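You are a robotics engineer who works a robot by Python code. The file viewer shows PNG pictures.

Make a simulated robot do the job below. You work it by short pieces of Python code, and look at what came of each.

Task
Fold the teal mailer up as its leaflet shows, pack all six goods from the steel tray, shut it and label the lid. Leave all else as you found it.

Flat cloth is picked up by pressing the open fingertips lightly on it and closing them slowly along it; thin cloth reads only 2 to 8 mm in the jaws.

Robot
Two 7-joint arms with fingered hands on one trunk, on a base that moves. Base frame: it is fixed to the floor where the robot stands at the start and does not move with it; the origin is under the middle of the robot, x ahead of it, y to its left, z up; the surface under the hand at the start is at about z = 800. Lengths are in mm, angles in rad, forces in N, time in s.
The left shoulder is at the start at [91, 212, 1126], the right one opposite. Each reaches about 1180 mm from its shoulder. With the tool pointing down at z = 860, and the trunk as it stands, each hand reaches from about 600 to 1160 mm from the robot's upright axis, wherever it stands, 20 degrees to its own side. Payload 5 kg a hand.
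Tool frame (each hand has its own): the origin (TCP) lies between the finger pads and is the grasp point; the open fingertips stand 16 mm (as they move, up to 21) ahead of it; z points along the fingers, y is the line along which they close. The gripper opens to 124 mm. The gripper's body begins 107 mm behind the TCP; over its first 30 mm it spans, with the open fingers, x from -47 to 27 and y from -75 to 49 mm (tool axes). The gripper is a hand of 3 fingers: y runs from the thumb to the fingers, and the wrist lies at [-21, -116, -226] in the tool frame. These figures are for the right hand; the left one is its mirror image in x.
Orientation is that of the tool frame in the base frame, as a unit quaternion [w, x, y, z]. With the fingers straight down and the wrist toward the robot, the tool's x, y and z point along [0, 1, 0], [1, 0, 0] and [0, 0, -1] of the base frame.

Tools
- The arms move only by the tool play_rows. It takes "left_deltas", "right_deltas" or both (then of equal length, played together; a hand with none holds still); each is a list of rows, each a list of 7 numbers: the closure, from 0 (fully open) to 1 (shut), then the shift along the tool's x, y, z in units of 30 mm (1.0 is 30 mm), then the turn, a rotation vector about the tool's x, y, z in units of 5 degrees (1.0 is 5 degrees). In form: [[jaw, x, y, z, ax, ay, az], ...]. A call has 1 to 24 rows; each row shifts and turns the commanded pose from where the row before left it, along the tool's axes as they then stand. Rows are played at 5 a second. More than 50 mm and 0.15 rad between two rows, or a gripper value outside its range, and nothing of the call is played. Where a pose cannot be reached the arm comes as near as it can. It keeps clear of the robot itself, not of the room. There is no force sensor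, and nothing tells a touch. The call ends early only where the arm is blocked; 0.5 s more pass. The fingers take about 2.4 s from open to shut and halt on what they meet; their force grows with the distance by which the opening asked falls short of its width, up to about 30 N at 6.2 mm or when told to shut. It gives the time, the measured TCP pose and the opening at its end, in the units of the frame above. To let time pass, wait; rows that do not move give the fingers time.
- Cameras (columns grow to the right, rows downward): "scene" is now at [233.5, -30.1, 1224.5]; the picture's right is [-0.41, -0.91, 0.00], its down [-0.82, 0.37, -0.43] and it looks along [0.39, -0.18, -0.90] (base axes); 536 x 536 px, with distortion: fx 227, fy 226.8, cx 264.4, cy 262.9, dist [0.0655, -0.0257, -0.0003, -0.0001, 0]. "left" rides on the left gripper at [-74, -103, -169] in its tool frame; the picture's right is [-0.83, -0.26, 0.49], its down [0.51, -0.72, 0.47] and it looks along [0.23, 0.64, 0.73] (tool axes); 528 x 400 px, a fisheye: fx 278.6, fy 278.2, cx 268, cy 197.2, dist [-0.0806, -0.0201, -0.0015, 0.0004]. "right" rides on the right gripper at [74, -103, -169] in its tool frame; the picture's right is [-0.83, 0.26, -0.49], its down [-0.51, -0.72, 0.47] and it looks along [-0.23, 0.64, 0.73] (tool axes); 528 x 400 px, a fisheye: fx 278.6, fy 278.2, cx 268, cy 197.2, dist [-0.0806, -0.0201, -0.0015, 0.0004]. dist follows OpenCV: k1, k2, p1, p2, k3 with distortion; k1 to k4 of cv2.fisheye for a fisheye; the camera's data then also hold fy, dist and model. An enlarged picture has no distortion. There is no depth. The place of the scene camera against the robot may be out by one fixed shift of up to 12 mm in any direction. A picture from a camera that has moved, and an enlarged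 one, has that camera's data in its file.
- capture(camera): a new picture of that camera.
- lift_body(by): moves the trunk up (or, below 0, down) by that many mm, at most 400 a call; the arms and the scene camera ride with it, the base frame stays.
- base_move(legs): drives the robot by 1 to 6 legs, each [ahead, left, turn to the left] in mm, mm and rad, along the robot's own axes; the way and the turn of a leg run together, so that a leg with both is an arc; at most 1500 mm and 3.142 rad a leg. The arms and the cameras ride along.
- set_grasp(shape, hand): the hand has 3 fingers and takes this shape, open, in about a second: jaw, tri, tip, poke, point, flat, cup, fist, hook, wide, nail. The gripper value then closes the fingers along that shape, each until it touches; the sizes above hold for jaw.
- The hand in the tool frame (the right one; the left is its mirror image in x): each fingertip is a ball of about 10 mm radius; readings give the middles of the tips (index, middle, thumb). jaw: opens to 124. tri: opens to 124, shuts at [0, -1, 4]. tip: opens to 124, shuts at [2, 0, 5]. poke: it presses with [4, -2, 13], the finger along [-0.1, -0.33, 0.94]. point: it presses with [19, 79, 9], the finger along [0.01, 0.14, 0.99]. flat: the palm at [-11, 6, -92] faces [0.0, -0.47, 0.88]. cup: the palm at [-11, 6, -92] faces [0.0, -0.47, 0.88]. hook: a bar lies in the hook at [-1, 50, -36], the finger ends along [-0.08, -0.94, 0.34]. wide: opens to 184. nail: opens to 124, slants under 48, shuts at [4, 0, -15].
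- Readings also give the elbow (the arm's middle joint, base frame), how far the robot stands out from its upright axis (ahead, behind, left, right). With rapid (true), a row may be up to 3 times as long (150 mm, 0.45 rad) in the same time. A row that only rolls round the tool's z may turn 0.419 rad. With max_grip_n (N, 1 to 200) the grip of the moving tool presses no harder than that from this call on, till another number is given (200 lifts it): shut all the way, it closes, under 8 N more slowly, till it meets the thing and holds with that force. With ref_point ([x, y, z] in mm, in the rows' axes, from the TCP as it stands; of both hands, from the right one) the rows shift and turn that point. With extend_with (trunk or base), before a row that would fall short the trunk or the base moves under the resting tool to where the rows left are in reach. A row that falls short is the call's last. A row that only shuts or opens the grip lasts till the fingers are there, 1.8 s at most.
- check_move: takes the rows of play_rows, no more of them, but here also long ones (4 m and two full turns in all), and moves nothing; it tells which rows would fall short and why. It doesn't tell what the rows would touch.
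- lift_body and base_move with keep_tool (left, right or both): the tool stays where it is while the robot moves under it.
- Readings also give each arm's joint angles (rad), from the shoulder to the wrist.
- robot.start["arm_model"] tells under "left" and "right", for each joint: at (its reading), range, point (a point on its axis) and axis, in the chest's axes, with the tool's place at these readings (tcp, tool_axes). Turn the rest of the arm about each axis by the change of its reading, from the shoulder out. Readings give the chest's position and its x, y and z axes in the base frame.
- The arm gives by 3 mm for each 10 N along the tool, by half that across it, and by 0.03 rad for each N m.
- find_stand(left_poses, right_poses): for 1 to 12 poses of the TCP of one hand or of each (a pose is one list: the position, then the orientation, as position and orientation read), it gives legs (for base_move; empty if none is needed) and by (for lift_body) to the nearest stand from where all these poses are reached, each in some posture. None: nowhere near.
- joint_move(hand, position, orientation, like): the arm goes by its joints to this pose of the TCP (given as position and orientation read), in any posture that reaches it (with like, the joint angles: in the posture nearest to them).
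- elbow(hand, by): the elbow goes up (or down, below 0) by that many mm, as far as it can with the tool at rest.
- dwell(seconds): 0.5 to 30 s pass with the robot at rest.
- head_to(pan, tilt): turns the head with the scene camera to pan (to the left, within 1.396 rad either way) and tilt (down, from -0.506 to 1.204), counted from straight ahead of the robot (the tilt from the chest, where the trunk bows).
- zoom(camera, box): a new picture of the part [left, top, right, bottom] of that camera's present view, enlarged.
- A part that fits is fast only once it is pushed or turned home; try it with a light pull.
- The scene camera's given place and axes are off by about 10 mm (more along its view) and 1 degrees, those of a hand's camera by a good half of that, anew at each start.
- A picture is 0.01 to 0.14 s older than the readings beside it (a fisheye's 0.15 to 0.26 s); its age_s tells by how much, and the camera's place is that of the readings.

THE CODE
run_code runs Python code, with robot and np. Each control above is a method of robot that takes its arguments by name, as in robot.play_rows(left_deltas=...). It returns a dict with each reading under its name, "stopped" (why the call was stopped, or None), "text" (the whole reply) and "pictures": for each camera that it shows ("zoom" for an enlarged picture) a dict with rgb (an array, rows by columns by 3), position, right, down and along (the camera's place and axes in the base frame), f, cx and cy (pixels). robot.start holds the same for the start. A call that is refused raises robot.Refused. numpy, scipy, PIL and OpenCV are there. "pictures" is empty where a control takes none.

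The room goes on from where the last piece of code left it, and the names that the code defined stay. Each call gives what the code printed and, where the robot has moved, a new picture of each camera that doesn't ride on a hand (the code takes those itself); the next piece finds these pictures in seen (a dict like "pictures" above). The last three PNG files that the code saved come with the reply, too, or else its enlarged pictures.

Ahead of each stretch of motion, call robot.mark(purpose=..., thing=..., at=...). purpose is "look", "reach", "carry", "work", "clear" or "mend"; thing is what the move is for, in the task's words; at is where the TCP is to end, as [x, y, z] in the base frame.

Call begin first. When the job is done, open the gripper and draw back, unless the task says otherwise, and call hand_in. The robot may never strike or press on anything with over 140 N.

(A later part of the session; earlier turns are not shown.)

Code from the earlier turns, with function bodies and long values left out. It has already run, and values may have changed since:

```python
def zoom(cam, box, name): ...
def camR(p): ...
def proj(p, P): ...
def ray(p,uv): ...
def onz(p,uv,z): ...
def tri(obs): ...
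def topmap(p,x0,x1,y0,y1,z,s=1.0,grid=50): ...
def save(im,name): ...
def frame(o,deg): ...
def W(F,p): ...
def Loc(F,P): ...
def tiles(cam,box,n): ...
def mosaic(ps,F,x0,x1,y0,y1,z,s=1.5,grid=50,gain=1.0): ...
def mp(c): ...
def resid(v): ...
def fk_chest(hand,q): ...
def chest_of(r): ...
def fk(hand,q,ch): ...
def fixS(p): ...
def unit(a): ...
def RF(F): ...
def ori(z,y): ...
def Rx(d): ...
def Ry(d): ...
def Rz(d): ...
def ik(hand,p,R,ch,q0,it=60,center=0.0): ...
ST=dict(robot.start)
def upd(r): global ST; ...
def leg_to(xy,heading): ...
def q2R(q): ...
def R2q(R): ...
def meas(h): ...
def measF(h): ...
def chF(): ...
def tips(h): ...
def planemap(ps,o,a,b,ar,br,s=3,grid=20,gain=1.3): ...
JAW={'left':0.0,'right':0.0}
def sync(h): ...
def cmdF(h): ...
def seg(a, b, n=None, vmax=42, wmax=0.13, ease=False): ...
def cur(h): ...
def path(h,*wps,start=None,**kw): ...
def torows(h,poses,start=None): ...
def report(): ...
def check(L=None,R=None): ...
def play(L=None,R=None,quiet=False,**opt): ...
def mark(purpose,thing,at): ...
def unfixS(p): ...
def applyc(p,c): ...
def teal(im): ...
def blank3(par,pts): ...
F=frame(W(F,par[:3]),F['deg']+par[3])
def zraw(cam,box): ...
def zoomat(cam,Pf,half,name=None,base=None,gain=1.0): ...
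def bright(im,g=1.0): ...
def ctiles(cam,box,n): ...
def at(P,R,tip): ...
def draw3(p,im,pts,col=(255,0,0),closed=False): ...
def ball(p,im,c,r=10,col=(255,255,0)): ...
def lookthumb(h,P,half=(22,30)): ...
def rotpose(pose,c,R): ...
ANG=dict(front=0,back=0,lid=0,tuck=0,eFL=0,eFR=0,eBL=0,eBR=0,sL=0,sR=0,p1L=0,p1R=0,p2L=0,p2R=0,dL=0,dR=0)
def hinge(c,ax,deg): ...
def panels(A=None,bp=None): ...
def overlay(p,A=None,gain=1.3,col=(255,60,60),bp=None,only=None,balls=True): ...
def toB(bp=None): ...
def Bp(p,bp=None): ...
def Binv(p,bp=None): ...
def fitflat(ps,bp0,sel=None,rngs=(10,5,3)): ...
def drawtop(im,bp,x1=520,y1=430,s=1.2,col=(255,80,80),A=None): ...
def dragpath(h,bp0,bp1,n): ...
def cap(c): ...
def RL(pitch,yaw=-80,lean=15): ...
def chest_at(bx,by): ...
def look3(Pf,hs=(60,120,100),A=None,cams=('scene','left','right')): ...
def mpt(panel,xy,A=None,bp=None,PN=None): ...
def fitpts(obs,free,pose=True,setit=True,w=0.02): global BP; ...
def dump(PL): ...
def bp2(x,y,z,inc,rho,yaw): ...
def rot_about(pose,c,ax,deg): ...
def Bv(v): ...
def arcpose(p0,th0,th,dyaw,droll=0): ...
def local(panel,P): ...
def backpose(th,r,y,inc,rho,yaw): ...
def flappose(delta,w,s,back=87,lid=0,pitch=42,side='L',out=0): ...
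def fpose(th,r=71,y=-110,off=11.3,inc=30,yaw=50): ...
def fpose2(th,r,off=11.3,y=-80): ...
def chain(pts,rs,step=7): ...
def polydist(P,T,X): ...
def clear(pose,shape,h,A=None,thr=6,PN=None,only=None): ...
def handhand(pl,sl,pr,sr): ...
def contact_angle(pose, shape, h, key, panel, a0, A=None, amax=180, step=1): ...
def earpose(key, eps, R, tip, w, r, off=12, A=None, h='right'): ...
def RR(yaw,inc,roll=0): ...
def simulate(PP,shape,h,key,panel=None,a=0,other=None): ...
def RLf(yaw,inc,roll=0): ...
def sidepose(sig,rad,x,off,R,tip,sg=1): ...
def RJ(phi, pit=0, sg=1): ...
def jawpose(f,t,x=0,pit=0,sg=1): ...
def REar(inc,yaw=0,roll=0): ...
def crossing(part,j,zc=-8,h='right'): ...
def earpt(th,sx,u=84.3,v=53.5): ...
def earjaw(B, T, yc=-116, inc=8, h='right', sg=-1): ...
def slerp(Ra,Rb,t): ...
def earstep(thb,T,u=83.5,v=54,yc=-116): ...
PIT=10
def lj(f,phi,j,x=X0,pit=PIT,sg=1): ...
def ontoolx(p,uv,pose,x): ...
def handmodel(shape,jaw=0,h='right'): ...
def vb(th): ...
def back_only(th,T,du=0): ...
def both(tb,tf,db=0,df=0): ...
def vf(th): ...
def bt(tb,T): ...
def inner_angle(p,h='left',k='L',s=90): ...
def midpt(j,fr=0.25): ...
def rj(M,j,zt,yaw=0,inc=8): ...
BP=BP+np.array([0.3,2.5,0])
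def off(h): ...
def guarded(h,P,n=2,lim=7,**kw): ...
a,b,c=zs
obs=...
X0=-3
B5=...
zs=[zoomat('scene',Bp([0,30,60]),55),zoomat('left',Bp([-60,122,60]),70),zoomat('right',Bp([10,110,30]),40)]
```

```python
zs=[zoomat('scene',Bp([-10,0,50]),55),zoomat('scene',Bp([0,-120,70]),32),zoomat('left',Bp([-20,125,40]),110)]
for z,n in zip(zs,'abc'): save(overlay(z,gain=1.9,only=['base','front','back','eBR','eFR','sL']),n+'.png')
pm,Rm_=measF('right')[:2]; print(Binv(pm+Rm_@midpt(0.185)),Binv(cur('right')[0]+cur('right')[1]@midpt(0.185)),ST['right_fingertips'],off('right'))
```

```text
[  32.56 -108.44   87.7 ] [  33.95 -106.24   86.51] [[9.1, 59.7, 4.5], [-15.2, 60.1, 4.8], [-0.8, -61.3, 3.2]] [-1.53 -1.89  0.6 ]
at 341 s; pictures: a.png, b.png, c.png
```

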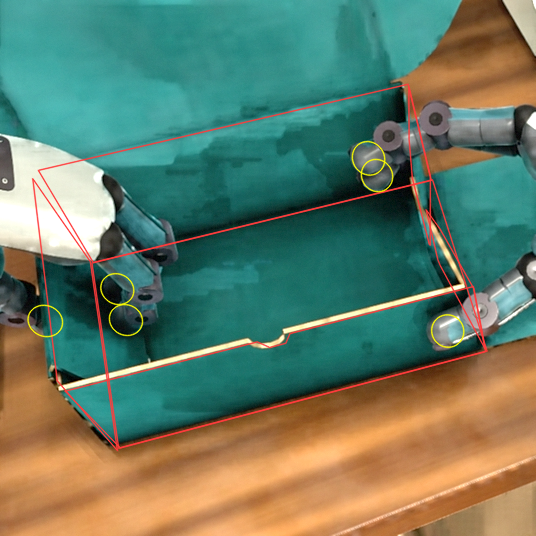

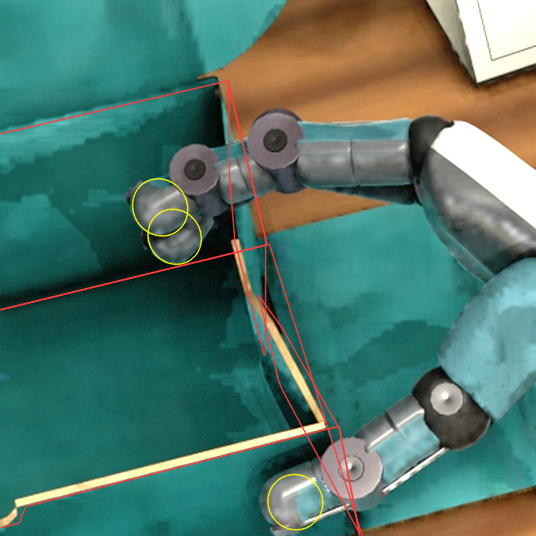

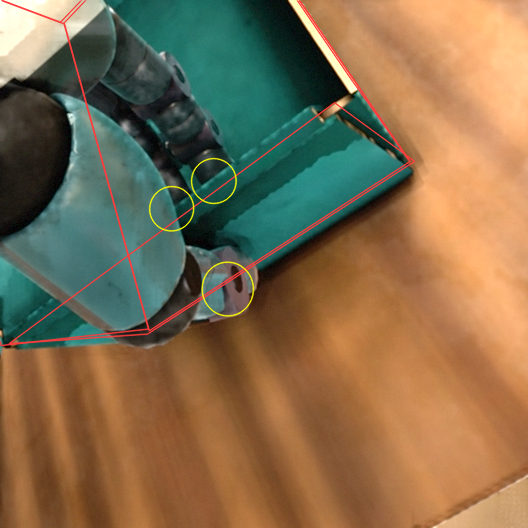

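```python
BP=BP+np.array([0.4,3.5,0])
pl=jawpose((88,41),(139.5,46),X0,PIT); print(pl[2],Binv(pl[0]),Binv(cur('left')[0]))
M2=Binv(cur('right')[0]+cur('right')[1]@midpt(0.185)); print(M2)
C=[]
for f,g in ((.25,0.05),(.5,.2),(.75,.45),(1,.75),(1,1)):
    C.append(rj(M2+np.array([-9*f,0,-5*g]),0.185+0.185*f,62,9))
for p in C: print(round(p[2],2),Binv(p[0]+p[1]@crossing('th',p[2],-12)[:3]).round(0),clear(p,'jaw','right',{'eBR':104,'back':89,'front':89},thr=8))
```

```text
0.7343137861185776 [ -4.22 113.08  50.36] [ -4.2  120.27  43.83]
[  33.97 -109.76   86.51]
0.23 [ -99. -122.   61.] {'mid-eBR': 1.0, 'th-front': 3.8, 'th-eFR': 7.0}
0.28 [ -97. -122.   61.] {'mid-eBR': 0.4, 'th-front': 1.5, 'th-eFR': 5.3}
0.32 [ -95. -122.   61.] {'mid-eBR': -0.4, 'th-front': -0.8, 'th-eFR': 3.6}
0.37 [ -94. -122.   61.] {'mid-eBR': -0.9, 'th-front': -3.2, 'th-eFR': 2.0}
0.37 [ -94. -122.   61.] {'mid-eBR': -2.1, 'th-front': -3.0, 'th-eFR': 2.2}
at 341 s; pictures: none, as the robot has not moved
```

```python
pl=jawpose((84,42),(139.5,46),X0,PIT); print(pl[2])
C=[cur('right')]*2
for f,g in ((.25,0.05),(.5,.2),(.75,.45),(1,.75),(1,1)):
    C.append(rj(M2+np.array([-9*f,0,-4.5*g]),0.185+0.152*f,62,9))
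mark('work','hold front and back walls upright for the left inner wall',C[-1][0])
play(path('left',pl+(2,)),C,max_grip_n=12)
print([Binv(t).round(1) for t in tips('left')],[Binv(t).round(1) for t in tips('right')],ST['right_fingertips'])
ANG.update(front=89,back=88,p1L=55,p2L=92)
zs=[zoomat('scene',Bp([-10,0,50]),55),zoomat('scene',Bp([0,-120,70]),32),zoomat('left',Bp([-60,122,60]),70)]
for z,n in zip(zs,'abc'): save(overlay(z,gain=1.9,only=['base','front','back','eBR','eFR','sL','lid']),n+'.png')
```

```text
0.7035908862698167
TEXT: ["left joints allow a turn about the tool's z of: [2.443, -3.665]", "right joints allow a turn about the tool's z of: [3.316, -2.618]"]
t 342.6
left at [ 14.46 149.68  51.65] off [ 0.23 -0.3   0.77] rot off [-0.08 -0.06  0.16] w 36.1 q [ 1.02  0.56 -0.77  1.56  1.29 -1.33 -1.13] elb [-360.  490.  230.]
   tips [[3.9, 120.1, 42.8], [27.6, 119.9, 48.5], [17.7, 173.5, 50.8]]
right at [-50.9  -57.6   75.35] off [ 1.28 -1.03  0.31] rot off [-0.09 -0.1  -0.14] w 80.9 q [ 0.34  0.27 -0.03  1.59  1.88 -0.92 -0.3 ] elb [-604. -292.   67.]
   tips [[-4.9, -50.0, 96.0], [0.7, -52.5, 74.2], [-102.8, -56.3, 59.8]]
[array([-10.9,  80.4,  42.8]), array([12.7, 83. , 48.5]), array([ -3.6, 135. ,  50.8])] [array([  0.5, -89.6,  96. ]), array([  6.4, -91.4,  74.2]), array([ -95.9, -107.4,   59.8])] [[7.6, 50.2, 4.9], [-15.1, 49.3, 5.4], [0.1, -54.1, 3.2]]
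at 343 s; pictures: scene, a.png, b.png, c.png
```

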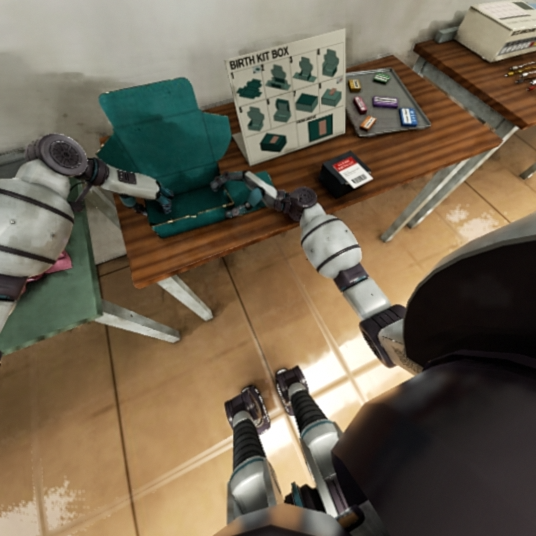

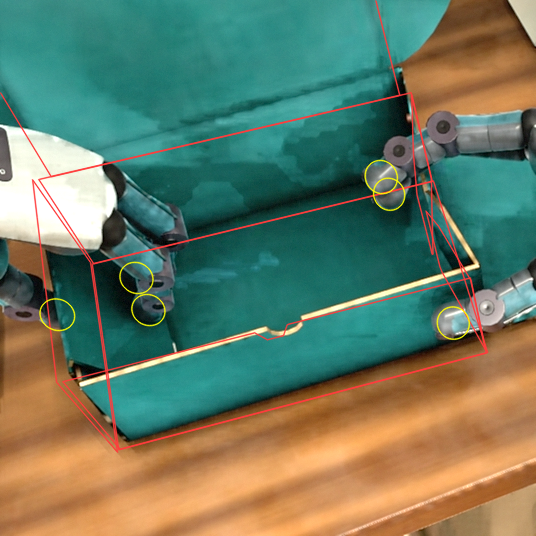

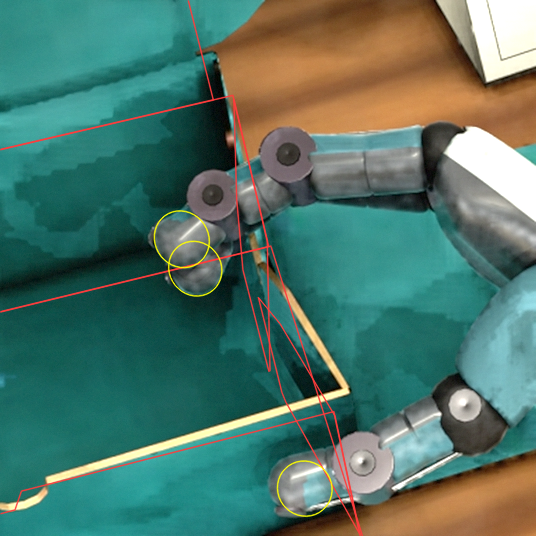

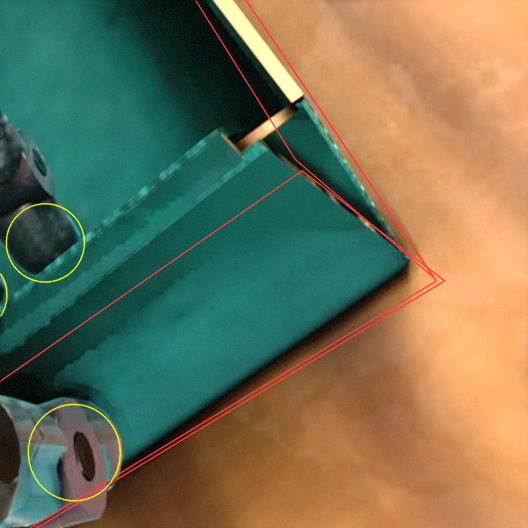

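```python
zs=[zoomat('scene',Bp([-5,0,50]),55),zoomat('left',Bp([-20,120,40]),110),zoomat('right',Bp([-30,0,40]),120)]
for z,n in zip(zs,'abc'): save(bright(z['rgb'],1.9),n+'.png')
zz=[zoomat('scene',Bp([-76,117,82]),10),zoomat('left',Bp([-76,117,82]),20)]
```

```text
at 343 s; pictures: a.png, b.png, c.png
```

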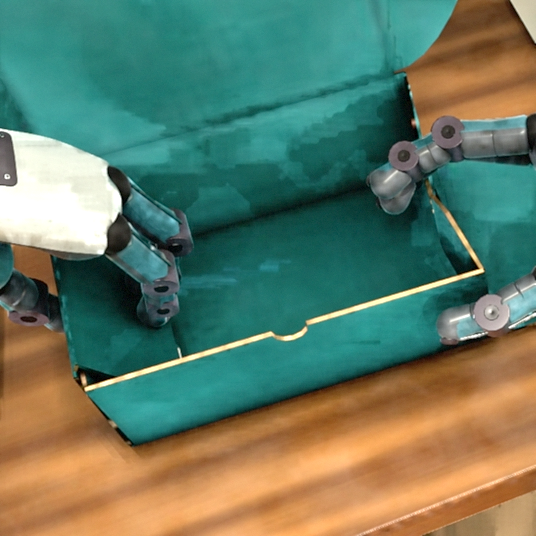

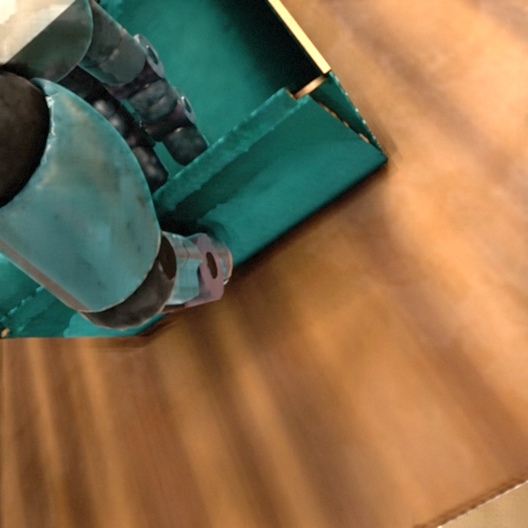

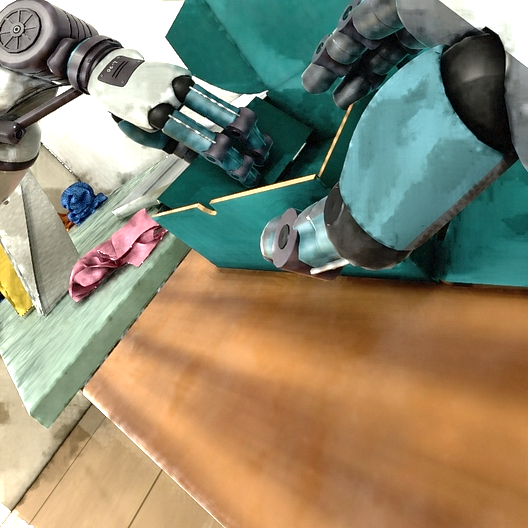

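```python
for z,n in zip(zz,'ab'): save(bright(z['rgb'],1.9),n+'.png')
z3=zoomat('right',Bp([60,115,70]),30); save(bright(z3['rgb'],2.5),'c.png')
```

```text
at 343 s; pictures: a.png, b.png, c.png
```

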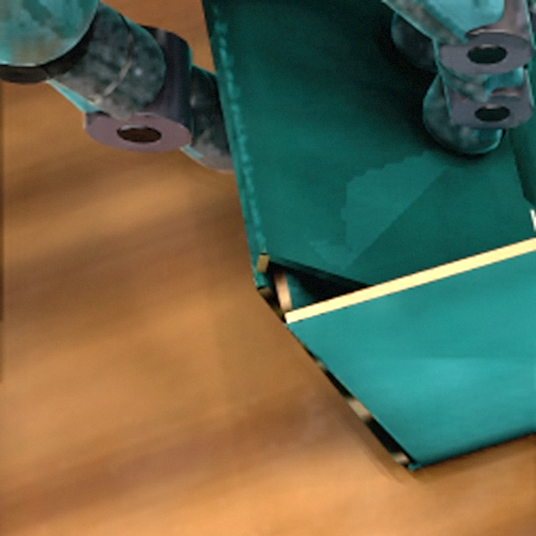

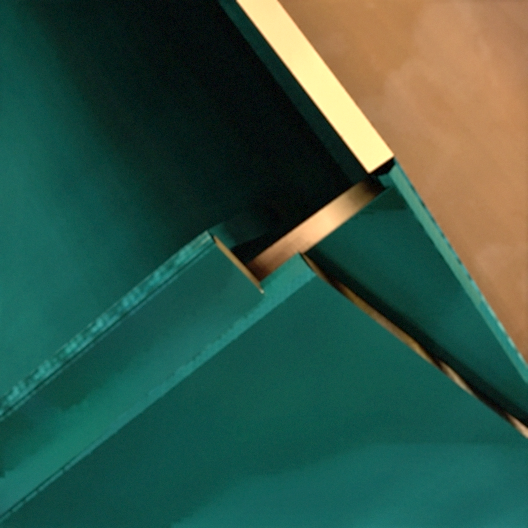

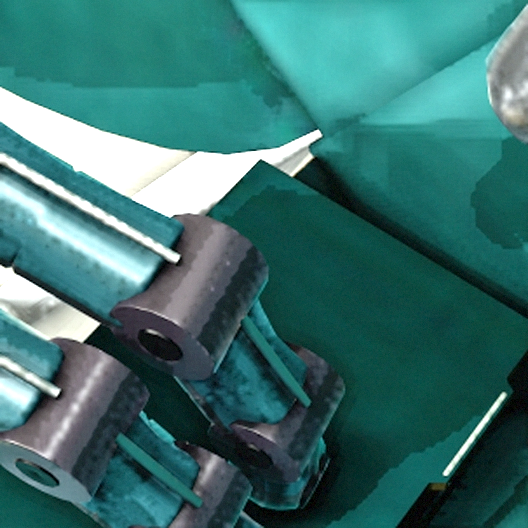

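```python
a,b,c=zs
ANG.update(front=81,back=80)
obs=[(a,'front',(-162.3,125),(86,389)),(a,'front',(-162.3,-125),(483,270)),(a,'base',(-81,126),(132,445)),(b,'base',(-81,126),(386,161)),(b,'front',(-162.3,125),(327,70)),(b,'sL',(-82.6,209.4),(306,94)),(c,'front',(-162.3,-125),(317,176)),(c,'front',(-162.3,125),(153,215)),(c,'base',(-81,-126),(440,283)),(c,'base',(-81,126),(217,267)),(c,'inL',(75.6,294.7),(314,131)),(a,'back',(161.5,-125),(405,73)),(b,'base',(81,126),(140,337))]
fitpts(obs,['front','sL','p1L','back'],w=0.05)
def onboxx(p,uv,x):
    o=Binv(Loc(F,p['position'])); d=Rz(BP[2]).T@RF(F).T@ray(p,uv); return o+d*(x-o[0])/d[0]
l=zz[1]
print('outer top corner',onboxx(l,(302,254),-82.6),'spine lo',onboxx(l,(263,290),-78.5),'spine hi',onboxx(l,(214,237),-78.5),'inner',onboxx(l,(209,232),-78.3))
for z,n in zip(zs,'abc'): save(overlay(z,gain=1.8),n+'.png')
print([Binv(t).round(1) for t in tips('left')],[Binv(t).round(1) for t in tips('right')])
```

```text
pose [15.29 34.56 -3.46] {'front': 82.9, 'sL': 90.0, 'p1L': 57.3, 'back': 82.7} res [1.5 1.2 2.  1.1 1.3 0.4 1.  1.6 1.4 1.7 0.2 0.5 2.3]
outer top corner [-82.6  126.51  81.72] spine lo [-78.5  127.31  82.44] spine hi [-78.5  123.44  87.02] inner [-78.3  122.44  86.56]
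[array([-16.5,  84.7,  42.8]), array([ 7.2, 85.9, 48.5]), array([ -6. , 138.8,  50.8])] [array([-15.1, -85.6,  96. ]), array([ -9.3, -87.8,  74.2]), array([-112.4,  -97.8,   59.8])]
at 343 s; pictures: a.png, b.png, c.png
```

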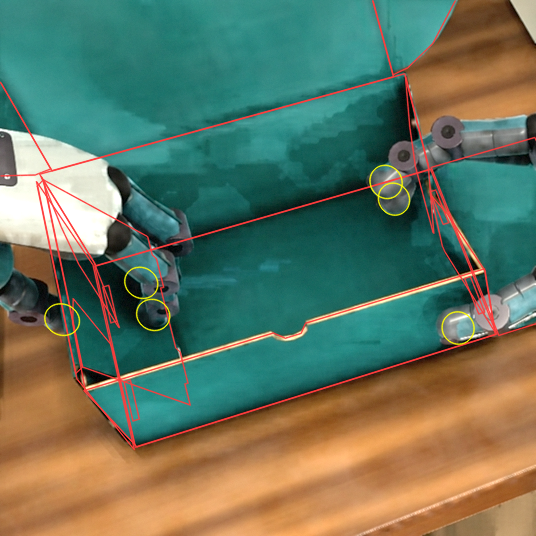

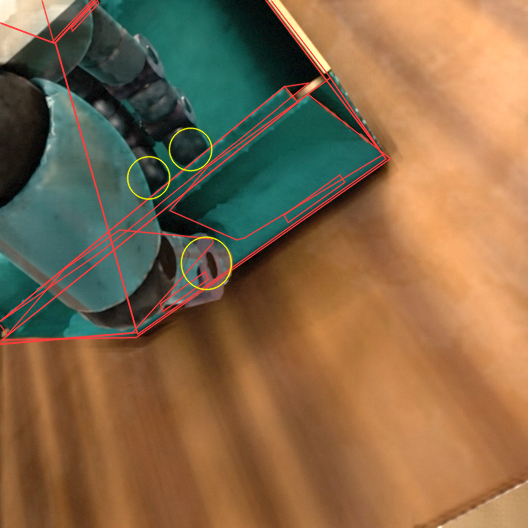

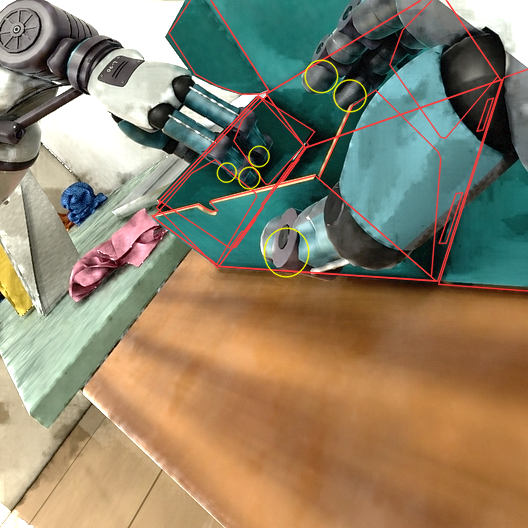

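```python
ANG.update(p1L=40,p2L=108,eBR=104,eFR=99)
z=zoomat('scene',Bp([10,-120,70]),30); save(overlay(z,gain=1.9,only=['base','front','back','eBR','eFR']),'a.png')
Mn=Binv(cur('right')[0]+cur('right')[1]@midpt(JAW['right'])); print(Mn,JAW)
U=[]
j0=JAW['right']
for i,(x,zf,zt) in enumerate(((11,95,60),(17,101,60),(24,102,60),(31,102,60),(38,102,60),(44,101,60),(46,98,60),(46,93,60))):
    jj=max(0,j0-0.075*(i+1)); jh=max(0,j0-0.075*(i-0.3)) if i else j0
    p=rj((x,-112,zf),jh,zt,10); U.append((p[0],p[1],jj))
for p in U: print(round(p[2],2),Binv(p[0]+p[1]@crossing('th',p[2],-12)[:3]).round(0),clear(p,'jaw','right',thr=8))
V=[rj((x,-112,z),0,60,10) for x,z in ((45,87.5),(42,85),(39,82.8),(36.5,81))]
for p,th in zip(V,(83,85.5,88,90)): print(clear(p,'jaw','right',{'back':th},thr=8))
for yaw in (6,2,-2,-6,-8):
    p=rj((36.5,-112,81),0,60,yaw); print(yaw,contact_angle(p,'jaw','right','front','front',83,step=0.5),clear(p,'jaw','right',{'back':90,'front':90},thr=10))
```

```text
[   8.15 -107.22   82.01] {'left': 0.7035908862698167, 'right': 0.33699999999999997}
0.26 [-110. -126.   58.] {'wrist-table': 0.7}
0.19 [-108. -126.   57.] {'th-front': 6.9, 'wrist-table': -0.3}
0.11 [-108. -127.   57.] {'th-front': 6.4, 'wrist-table': 1.5}
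0.04 [-107. -127.   57.] {'th-front': 6.0, 'wrist-table': 3.5}
0 [-105. -127.   57.] {'th-front': 3.9, 'th-eFR': 6.6, 'wrist-table': 5.2}
0 [-102. -127.   58.] {'th-front': 0.8, 'th-eFR': 3.7, 'wrist-table': 6.7}
0 [-101. -127.   58.] {'mid-eBR': 7.6, 'th-front': -0.2, 'th-eFR': 2.6, 'wrist-table': 7.7}
0 [-102. -127.   58.] {'mid-eBR': 2.6, 'th-front': 1.0, 'th-eFR': 3.8}
{'mid-eBR': -2.7, 'th-front': 3.1, 'th-eFR': 5.9}
{'mid-eBR': -3.4, 'th-front': 6.5}
{'mid-eBR': -3.8}
{'mid-eBR': -4.1}
6 83 {'mid-eBR': -4.1}
2 83 {'mid-eBR': -4.1}
-2 83 {'mid-eBR': -4.1}
-6 83 {'mid-eBR': -4.1}
-8 83 {'mid-eBR': -4.1, 'th-front': 9.8}
at 343 s; pictures: a.png
```

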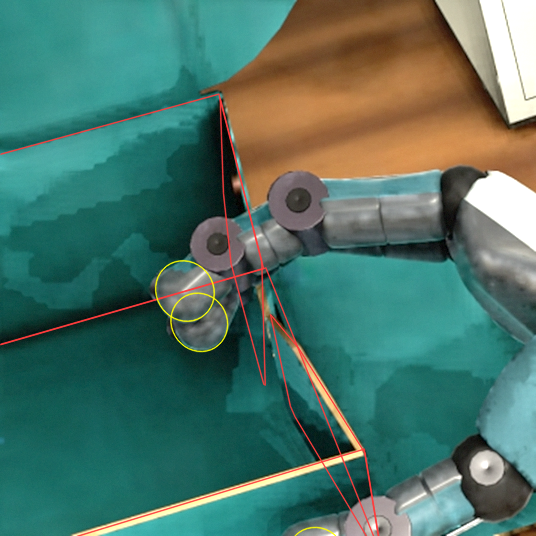

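```python
ANG.update(eBR=98)
U=[]
for i,(x,zf,zt,inc) in enumerate(((10,94,65,11),(15,100,66,13),(22,101,66,13),(29,101,66,13),(36,101,66,13),(42,100,66,13),(45,98,66,13),(45.5,93,66,13))):
    jj=max(0,j0-0.075*(i+1)); jh=max(0,j0-0.075*(i-0.3)) if i else j0
    p=rj((x,-110-min(i,4)*1.2,zf),jh,zt,10,inc); U.append((p[0],p[1],jj))
for p in U: print(round(p[2],2),Binv(p[0]+p[1]@crossing('th',p[2],-12)[:3]).round(0),clear(p,'jaw','right',thr=12))
V=[rj((x,-115,z),0,66,10,13) for x,z in ((45,88),(42,85.5),(39,83.3),(36.5,81.5))]
for p,th in zip(V,(83,85.5,88,90)): print(clear(p,'jaw','right',{'back':th},thr=8))
if 'every' in check(R=U+V):
    mark('mend','back wall, to pull it upright by its ear',V[-1][0])
    play(R=U,quiet=True,max_grip_n=12)
    print(ST['right_fingertips'],[Binv(t).round(1) for t in tips('right')],off('right'))
    zs=[zoomat('scene',Bp([-10,0,50]),55),zoomat('scene',Bp([0,-120,70]),32)]
    for z,n in zip(zs,'abc'): save(overlay(z,gain=1.9,only=['base','front','back','eBR','eFR','sL','lid']),n+'.png')
```

```text
0.26 [-113. -124.   63.] {'th-front': 10.8}
0.19 [-112. -125.   63.] {'th-front': 10.3}
0.11 [-112. -126.   63.] {'th-front': 9.7}
0.04 [-111. -128.   62.] {'th-front': 9.4}
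0 [-109. -129.   63.] {'mid-eBR': 11.3, 'th-front': 7.5, 'th-eFR': 10.3}
0 [-106. -129.   63.] {'mid-eBR': 9.4, 'th-front': 4.4, 'th-eFR': 7.1}
0 [-103. -129.   63.] {'mid-eBR': 7.7, 'th-front': 2.1, 'th-eFR': 4.6}
0 [-104. -129.   63.] {'mid-eBR': 2.9, 'th-front': 2.7, 'th-eFR': 5.2}
{'mid-eBR': -1.6, 'th-front': 4.1, 'th-eFR': 6.6}
{'mid-eBR': -2.3, 'th-front': 7.2}
{'mid-eBR': -2.7}
{'mid-eBR': -2.9}
every row is in reach
right fingertips at the last pose, as now bent (base frame): [[558.0, -116.0, 894.0], [562.0, -122.0, 872.0], [458.0, -103.0, 866.0]]
TEXT: ["right joints allow a turn about the tool's z of: [3.316, -2.443]"]
[[9.3, 68.6, 5.4], [-15.7, 72.5, 5.7], [-0.1, -72.8, 2.0]] [array([ 22.7, -88.9, 106.9]), array([ 33.9, -92.4,  84.5]), array([-108.2, -117.1,   60.2])] [-0.62 -1.11  0.48]
at 347 s; pictures: scene, a.png, b.png
```

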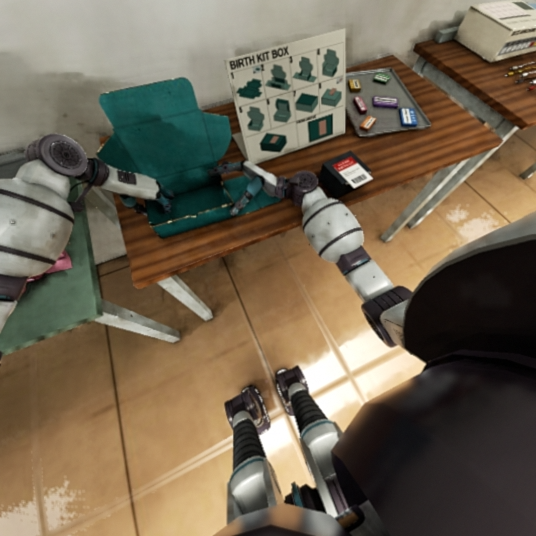

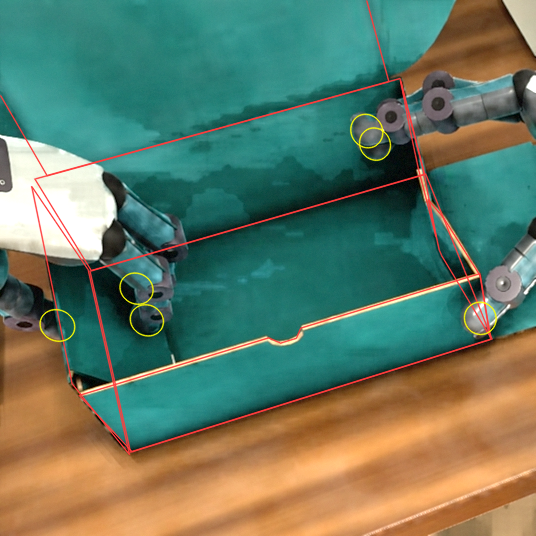

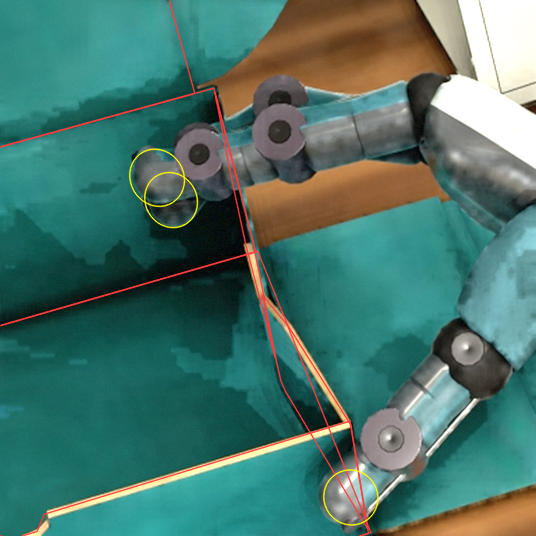

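```python
V=[rj((x,-115,z),0,66,yw,13) for x,z,yw in ((45,88,9),(42,85.5,8),(39,83.3,7),(36.5,81.5,6.5))]
play(R=V,quiet=True,max_grip_n=12)
print(ST['right_fingertips'],[Binv(t).round(1) for t in tips('right')],off('right'),off('left'))
ANG.update(back=89)
zs=[zoomat('scene',Bp([-10,0,50]),55),zoomat('scene',Bp([0,-120,70]),32)]
for z,n in zip(zs,'abc'): save(overlay(z,gain=1.9,only=['base','front','back','eBR','eFR','sL','lid']),n+'.png')
```

```text
TEXT: ["right joints allow a turn about the tool's z of: [3.142, -2.618]"]
[[9.3, 68.6, 5.4], [-13.2, 72.7, 4.6], [-0.1, -72.8, 2.0]] [array([ 17.3, -87.3,  99.2]), array([ 26.5, -92.2,  78.8]), array([-117.7, -107.9,   60.9])] [ 0.53 -0.88  2.01] [-0.27 -0.02  0.47]
at 353 s; pictures: scene, a.png, b.png
```

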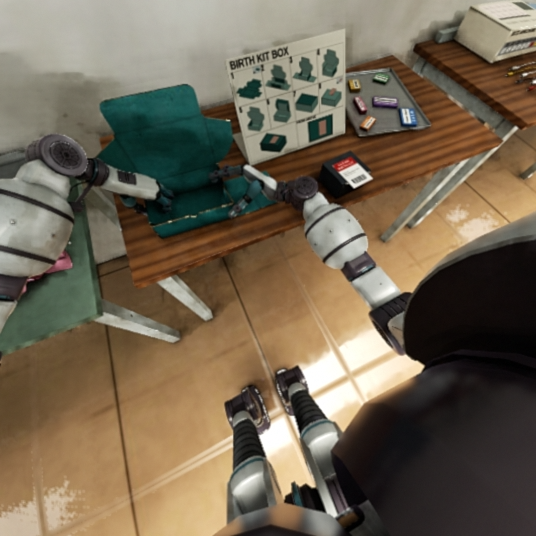

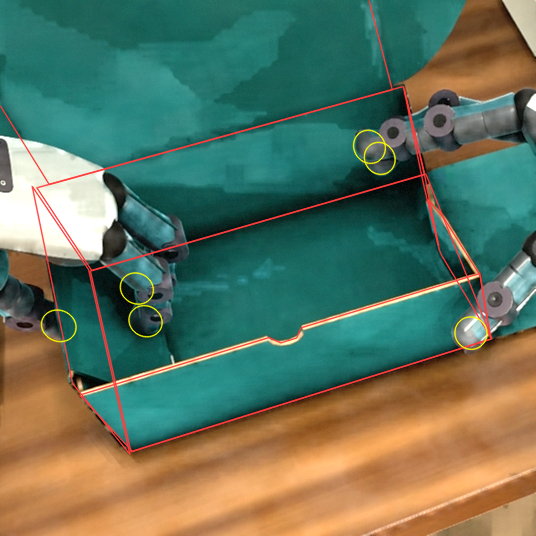

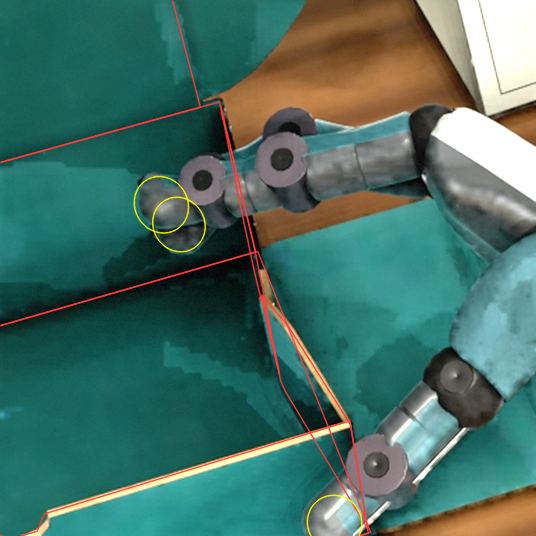

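```python
for j in (.18,.2,.22,.24): print(j,clear(rj((36.5,-115,81),j,66,6.5,13),'jaw','right',{'front':90,'back':90},thr=6))
JF=0.215; N=7; C=[]
for i in range(1,N+2):
    f=min(1,max(0,i-0.7)/N); p=rj((36.5-0.5*f,-115,81.5-0.7*f),JF*f,66,6.5,13); C.append((p[0],p[1],JF*min(i,N)/N))
mark('mend','push front wall upright',C[-1][0])
play(R=C,quiet=True,max_grip_n=12)
print(ST['right_fingertips'],[Binv(t).round(1) for t in tips('right')],off('right'),off('left'))
upd(robot.dwell(seconds=0.6))
print(ST['right_fingertips'],ST['right_width'],[Binv(t).round(1) for t in tips('right')],off('right'),off('left'))
ANG.update(front=89)
zs=[zoomat('scene',Bp([-10,0,50]),55),zoomat('scene',Bp([0,-120,70]),32),zoomat('left',Bp([-60,122,60]),70)]
for z,n in zip(zs,'abc'): save(overlay(z,gain=1.9,only=['base','front','back','eBR','eFR','sL','lid']),n+'.png')
```

```text
0.18 {'mid-eBR': -3.3}
0.2 {'mid-eBR': -3.3, 'th-front': 4.4}
0.22 {'mid-eBR': -3.5, 'th-front': 2.3}
0.24 {'mid-eBR': -3.5, 'th-front': 0.2, 'th-eFR': 4.7}
TEXT: ["right joints allow a turn about the tool's z of: [3.665, -2.618]"]
[[7.5, 48.8, 5.9], [-14.2, 58.8, 4.0], [-0.1, -50.5, 5.0]] [array([  5.7, -89. ,  93.6]), array([ 20.8, -94.1,  75.8]), array([ -88.4, -102.4,   63.9])] [0.06 0.69 1.77] [0.02 0.06 0.57]
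[[7.5, 48.8, 5.9], [-13.3, 55.8, 4.5], [0.1, -51.4, 4.2]] 87.1 [array([  4.8, -90.3,  94.5]), array([ 16.8, -95. ,  76.7]), array([ -90.1, -104.4,   64.8])] [-0.84 -0.51  2.57] [ 0.14 -0.01  0.57]
at 356 s; pictures: scene, a.png, b.png, c.png
```

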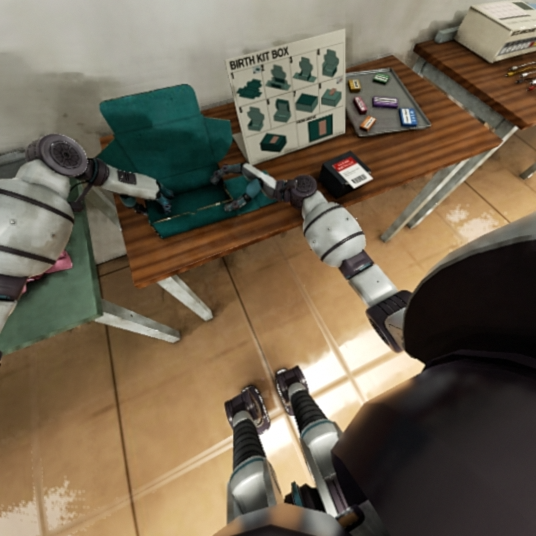

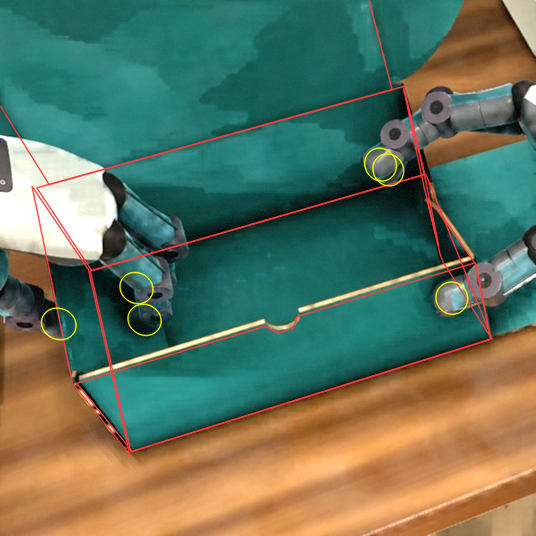

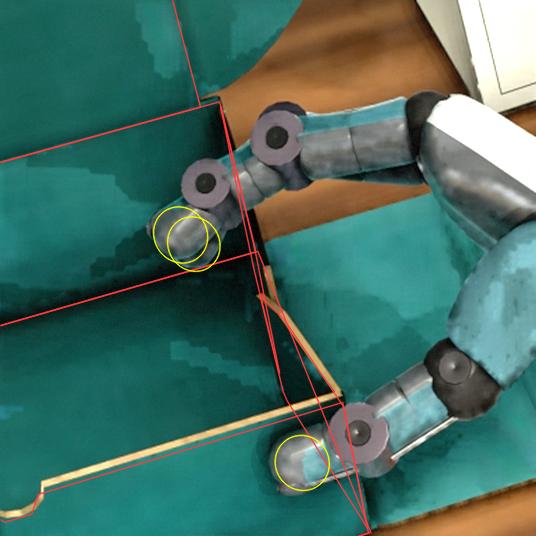

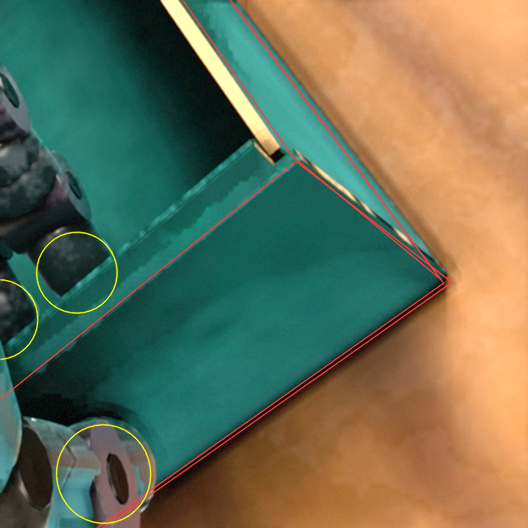

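```python
X0=-5
B5=[jawpose(f,t,X0,PIT) for f,t in (((90,42),(139.3,48)),((96,40),(139.3,46)),((101,38),(139.2,44)),((106,36.5),(139,42)),((110.5,35),(139,40)))]
B5+=[(B5[-1][0],B5[-1][1],1.0)]
print([round(p[2],2) for p in B5],JAW)
mark('work','press left inner wall against the ears',B5[-1][0])
guarded('left',B5,3,lim=6,max_grip_n=14)
ANG.update(p1L=85,p2L=95,front=90)
zs=[zoomat('scene',Bp([0,30,60]),55),zoomat('left',Bp([-60,122,60]),70),zoomat('right',Bp([10,110,30]),40)]
for z,n in zip(zs,'abc'): save(overlay(z,gain=1.9,only=['base','front','back','sL']),n+'.png')
```

```text
[0.75, 0.8, 0.84, 0.88, 0.91, 1.0] {'left': 0.7035908862698167, 'right': 0.215}
TEXT: ["left joints allow a turn about the tool's z of: [2.443, -3.665]"]
3 off [ 1.1  0.2 -0.7] w 29.1 [[-13.0, 98.0, 38.0], [11.0, 96.0, 42.0], [-6.0, 138.0, 48.0]]
TEXT: ["left joints allow a turn about the tool's z of: [2.443, -3.665]"]
6 off [ 0.4 -1.1  2.4] w 21.0 [[-14.0, 105.0, 37.0], [10.0, 106.0, 43.0], [-5.0, 137.0, 47.0]]
at 358 s; pictures: scene, a.png, b.png, c.png
```

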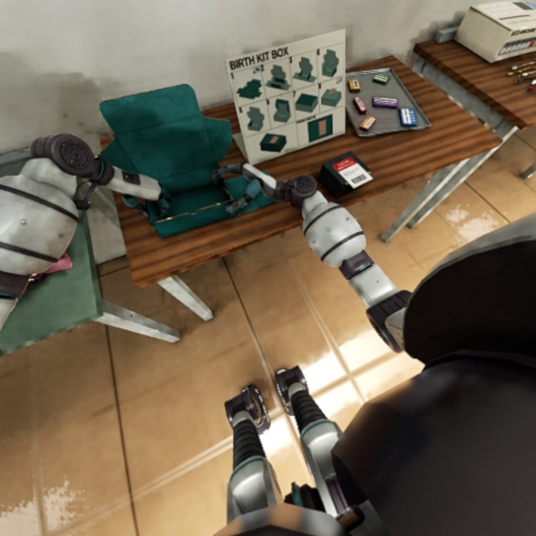

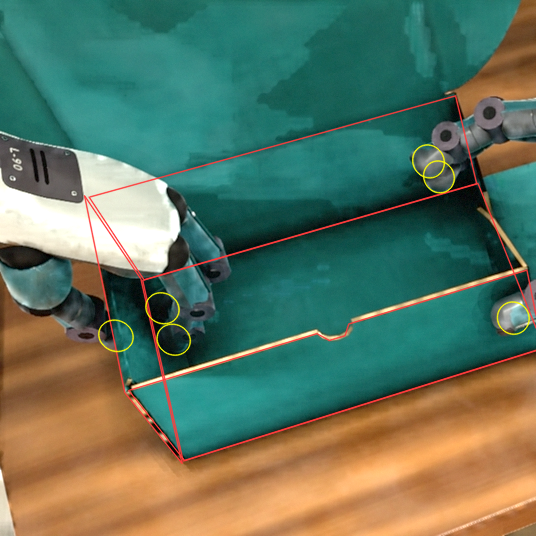

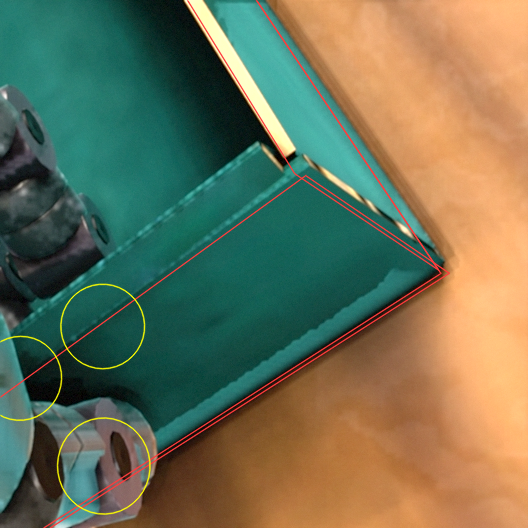

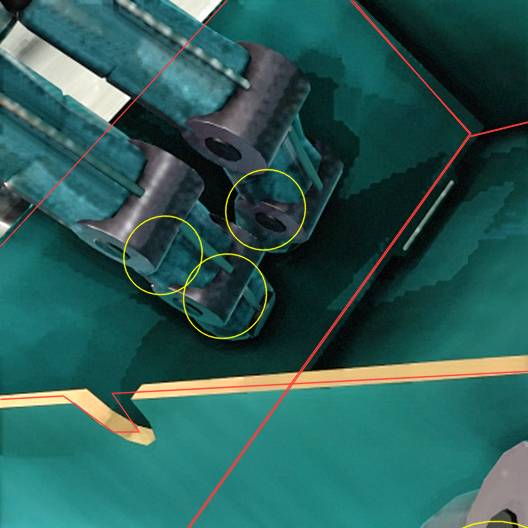

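```python
pc,Rc,_=cur('left')
play([(pc,Rc,1.0),(pc+[0,0,-1.5],Rc,1.0),(pc+[0,0,-3],Rc,1.0),(pc+[0,0,-3],Rc,1.0)],quiet=True,max_grip_n=30)
print(ST['left_width'],[Binv(t).round(1) for t in tips('left')],off('left'))
print([l for l in ST['text'].split('\n') if 'click' in l.lower() or 'sound' in l.lower() or 'hear' in l.lower()])
zs=[zoomat('scene',Bp([0,100,20]),28),zoomat('left',Bp([-76,122,80]),24),zoomat('right',Bp([40,118,5]),24)]
for z,n in zip(zs,'abc'): save(overlay(z,gain=2.4,only=['slot1L','slot-1L'],balls=False),n+'.png')
```

```text
TEXT: ["left joints allow a turn about the tool's z of: [2.443, -3.665]"]
17.1 [array([-12.4, 108.2,  39. ]), array([  9.7, 108.6,  43.7]), array([ -5.5, 136.3,  47.2])] [0.56 0.83 5.46]
[]
at 360 s; pictures: scene, a.png, b.png, c.png
```

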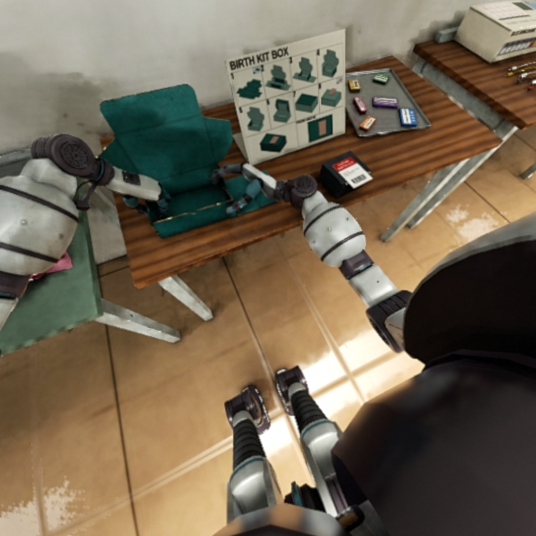

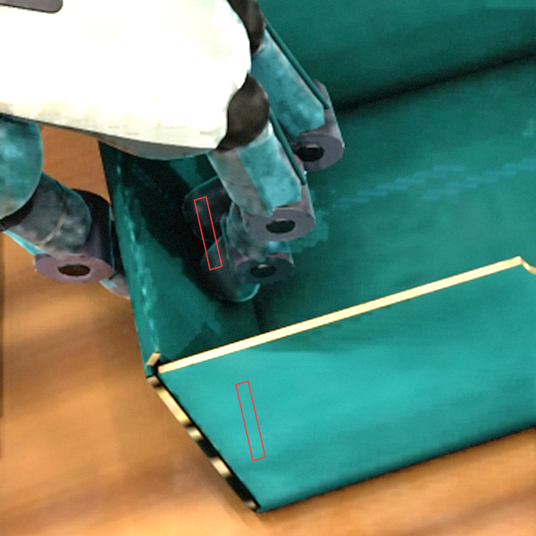

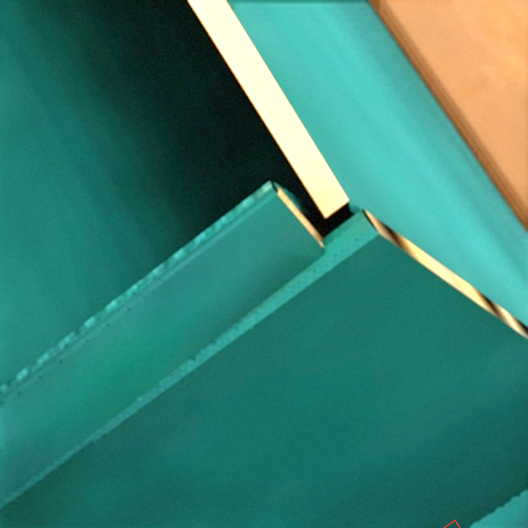

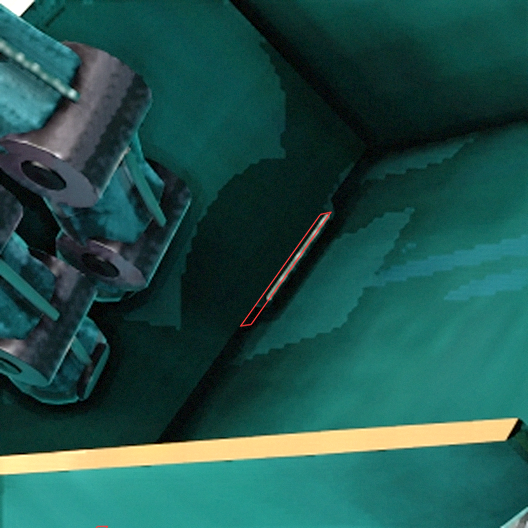

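```python
l=zs[1]
print('outer top corner',onboxx(l,(364,211),-82.6),'spine lo',onboxx(l,(324,247),-78.5),'spine hi',onboxx(l,(278,189),-78.5),'front top',onboxx(l,(347,204),-82),onboxx(l,(326,217),-79))
r=zs[2]
def onboxy(p,uv,y):
    o=Binv(Loc(F,p['position'])); d=Rz(BP[2]).T@RF(F).T@ray(p,uv); return o+d*(y-o[1])/d[1]
for y in (120,117,114): print(y,onboxy(r,(327,216),y).round(1),onboxy(r,(268,298),y).round(1),onboxy(r,(372,150),y).round(1))
print(ST['text'])
```

```text
outer top corner [-82.6  114.51  64.58] spine lo [-78.5  116.62  67.5 ] spine hi [-78.5  111.24  71.19] front top [-82.   113.91  66.37] [-79.   111.58  62.59]
120 [ 58.9 120.   -0.1] [ 34.1 120.   -0. ] [ 79.7 120.    0.3]
117 [ 57.2 117.    1.2] [ 32.6 117.    1.3] [ 77.9 117.    1.6]
114 [ 55.5 114.    2.4] [ 31.1 114.    2.6] [ 76.  114.    2.8]
clock: 359.6
left_position: [628.8, 88.9, 848.7]
left_orientation: [-0.068, 0.977, -0.176, 0.1]
left_width: 17.1
left_shape: jaw
left_fingertips: [[-7.5, 17.3, 3.7], [15.0, 16.2, 3.0], [0.0, -11.8, 1.6]]
left_joint angles: [1.033, 0.562, -0.812, 1.574, 1.187, -1.346, -1.026]
left_elbow: [363.6, 510.5, 1035.1]
right_position: [517.9, -112.7, 879.5]
right_orientation: [-0.311, 0.566, 0.539, 0.54]
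right_width: 95.2
right_shape: jaw
right_fingertips: [[8.5, 57.8, 5.5], [-16.1, 59.2, 4.4], [0.7, -58.6, 3.5]]
right_joint angles: [0.387, 0.335, -0.084, 1.592, 1.792, -0.867, -0.187]
right_elbow: [-81.7, -201.6, 881.2]
left joints allow a turn about the tool's z of: [2.443, -3.665]
trunk travel left (down, up): [-515.0, 49.0]
robot x, y, heading: [-86.1, 182.5, -0.285]
stands out: [761.0, 260.0, 542.0, 442.0]
chest position: [-68.3, 175.5, 1335.6]
chest axes: [[0.9162, -0.2715, -0.2946], [0.284, 0.9588, -0.0003], [0.2825, -0.0834, 0.9556]]
head pan, tilt: [-0.426, 1.127]
at 360 s; pictures: none, as the robot has not moved
```

```python
for y in (126,128): print(onboxy(l,(364,211),y).round(1))
pl=measF('left')[:2]+(0.93,)
for yaw in (0,-15,-25):
  for x in (-55,-62):
    g=rj((x,121,97),0.215,100,yaw,16); g=(g[0]+g[1]@(midpt(0.215)-midpt(0.215,0.0)),g[1],g[2])
    q,e,m,P=ik('right',g[0],g[1],chF(),ST['right_joint angles'])
    print(yaw,x,round(handhand(pl,'jaw',g,'jaw'),1),clear(g,'jaw','right',{'p1L':68,'p2L':108},thr=8),q.round(2),round(m,2),P[3].round(0),P[5].round(0))
```

```text
[-86.6 126.   85.6]
[-87.3 128.   89.2]
0 -55 4.9 {'mid-eFL': 4.5, 'mid-sL': -0.5, 'mid-p1L': -1.9, 'mid-inL': 1.5} [ 0.28  0.13 -0.39  1.91  0.89 -0.59  0.57] 0.53 [-635. -215.   51.] [-237.  -39.  133.]
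0 -62 11.3 {'mid-front': 4.5, 'mid-eFL': 3.9, 'mid-sL': -0.5, 'mid-p1L': -1.9, 'mid-inL': 1.5} [ 0.26  0.13 -0.39  1.92  0.89 -0.59  0.57] 0.53 [-642. -214.   51.] [-244.  -38.  133.]
-15 -55 13.2 {'mid-eFL': 6.5, 'mid-sL': 1.4, 'mid-p1L': -1.3, 'mid-inL': 2.4} [ 0.12 -0.18 -0.28  1.95  0.54 -0.56  0.57] 0.22 [-709.  -69.   61.] [-281.   21.  133.]
-15 -62 19.5 {'mid-eFL': 5.9, 'mid-sL': 1.4, 'mid-p1L': -1.3, 'mid-inL': 2.4} [ 0.1  -0.18 -0.28  1.96  0.54 -0.55  0.57] 0.22 [-716.  -69.   62.] [-288.   21.  133.]
-25 -55 18.8 {'mid-eFL': 7.0, 'mid-sL': 1.6, 'mid-p1L': -1.1, 'mid-inL': 2.4} [ 0.03 -0.39 -0.23  1.94  0.37 -0.46  0.52] 0.01 [-741.   24.   95.] [-301.   66.  133.]
-25 -62 25.3 {'mid-eFL': 6.4, 'mid-sL': 1.6, 'mid-p1L': -1.1, 'mid-inL': 2.4} [ 0.01 -0.39 -0.24  1.95  0.37 -0.46  0.51] 0.01 [-748.   24.   97.] [-308.   67.  133.]
at 360 s; pictures: none, as the robot has not moved
```

```python
def rjd(M,zt,yaw=-4,inc=16,j=0.215):
    g=rj(M,j,zt,yaw,inc); return (g[0]+g[1]@(midpt(j)-midpt(j,0.05)),g[1],g[2])
c0=cur('right')
T1=path('right',(c0[0]+Bv([-2,0,26]),c0[1],c0[2],1),rjd((-30,20,116),108,0,15),rjd((-60,112,112),110),rjd((-60,121,101),102)+(1,))
for p in T1: print(Binv(p[0]).round(0),clear(p,'jaw','right',{'p1L':68,'p2L':108},thr=8),round(handhand(pl,'jaw',p,'jaw')))
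if 'every' in check(R=T1):
    mark('reach','top of the left side wall',T1[-1][0])
    play(R=T1)
    zs=[zoomat('scene',Bp([0,0,60]),60),zoomat('left',Bp([-60,122,80]),60),zoomat('right',Bp([-10,118,45]),90)]
    for z,n in zip(zs,'abc'): save(overlay(z,gain=2,only=['base','front','back','sL']),n+'.png')
```

```text
[ -41. -102.  101.] {'th-front': 6.3} 132
[-57. -68. 104.] {} 98
[-72. -34. 108.] {} 65
[-88.   0. 111.] {} 36
[-103.   35.  115.] {} 11
[-113.   67.  115.] {} 0
[-122.  100.  114.] {} -2
[-132.  132.  114.] {} 6
[-132.  141.  105.] {'mid-sL': 3.7, 'mid-p1L': 2.0, 'mid-inL': 5.5} 12
every row is in reach
right fingertips at the last pose, as now bent (base frame): [[571.0, 130.0, 921.0], [571.0, 122.0, 897.0], [463.0, 173.0, 901.0]]
TEXT: ["right joints allow a turn about the tool's z of: [2.443, -5.236]"]
t 361.8
left at [ 17.99 157.18  45.05] off [ 1.44 -1.1   3.76] rot off [-0.28  0.    0.28] w 16.6 q [ 1.03  0.56 -0.81  1.57  1.19 -1.34 -1.03] elb [-355.  486.  234.]
   tips [[10.7, 142.2, 37.2], [32.4, 140.4, 42.0], [18.9, 168.1, 45.9]]
right at [-106.79  182.7   105.35] off [ 1.06 -0.56  0.81] rot off [ 0.25 -0.14 -0.35] w 95.2 q [ 0.27  0.17 -0.47  1.94  0.68 -0.48  0.79] elb [-641. -230.   54.]
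   tips [[-49.7, 181.9, 117.5], [-47.9, 175.7, 96.0], [-164.0, 194.2, 98.7]]
at 362 s; pictures: scene, a.png, b.png, c.png
```

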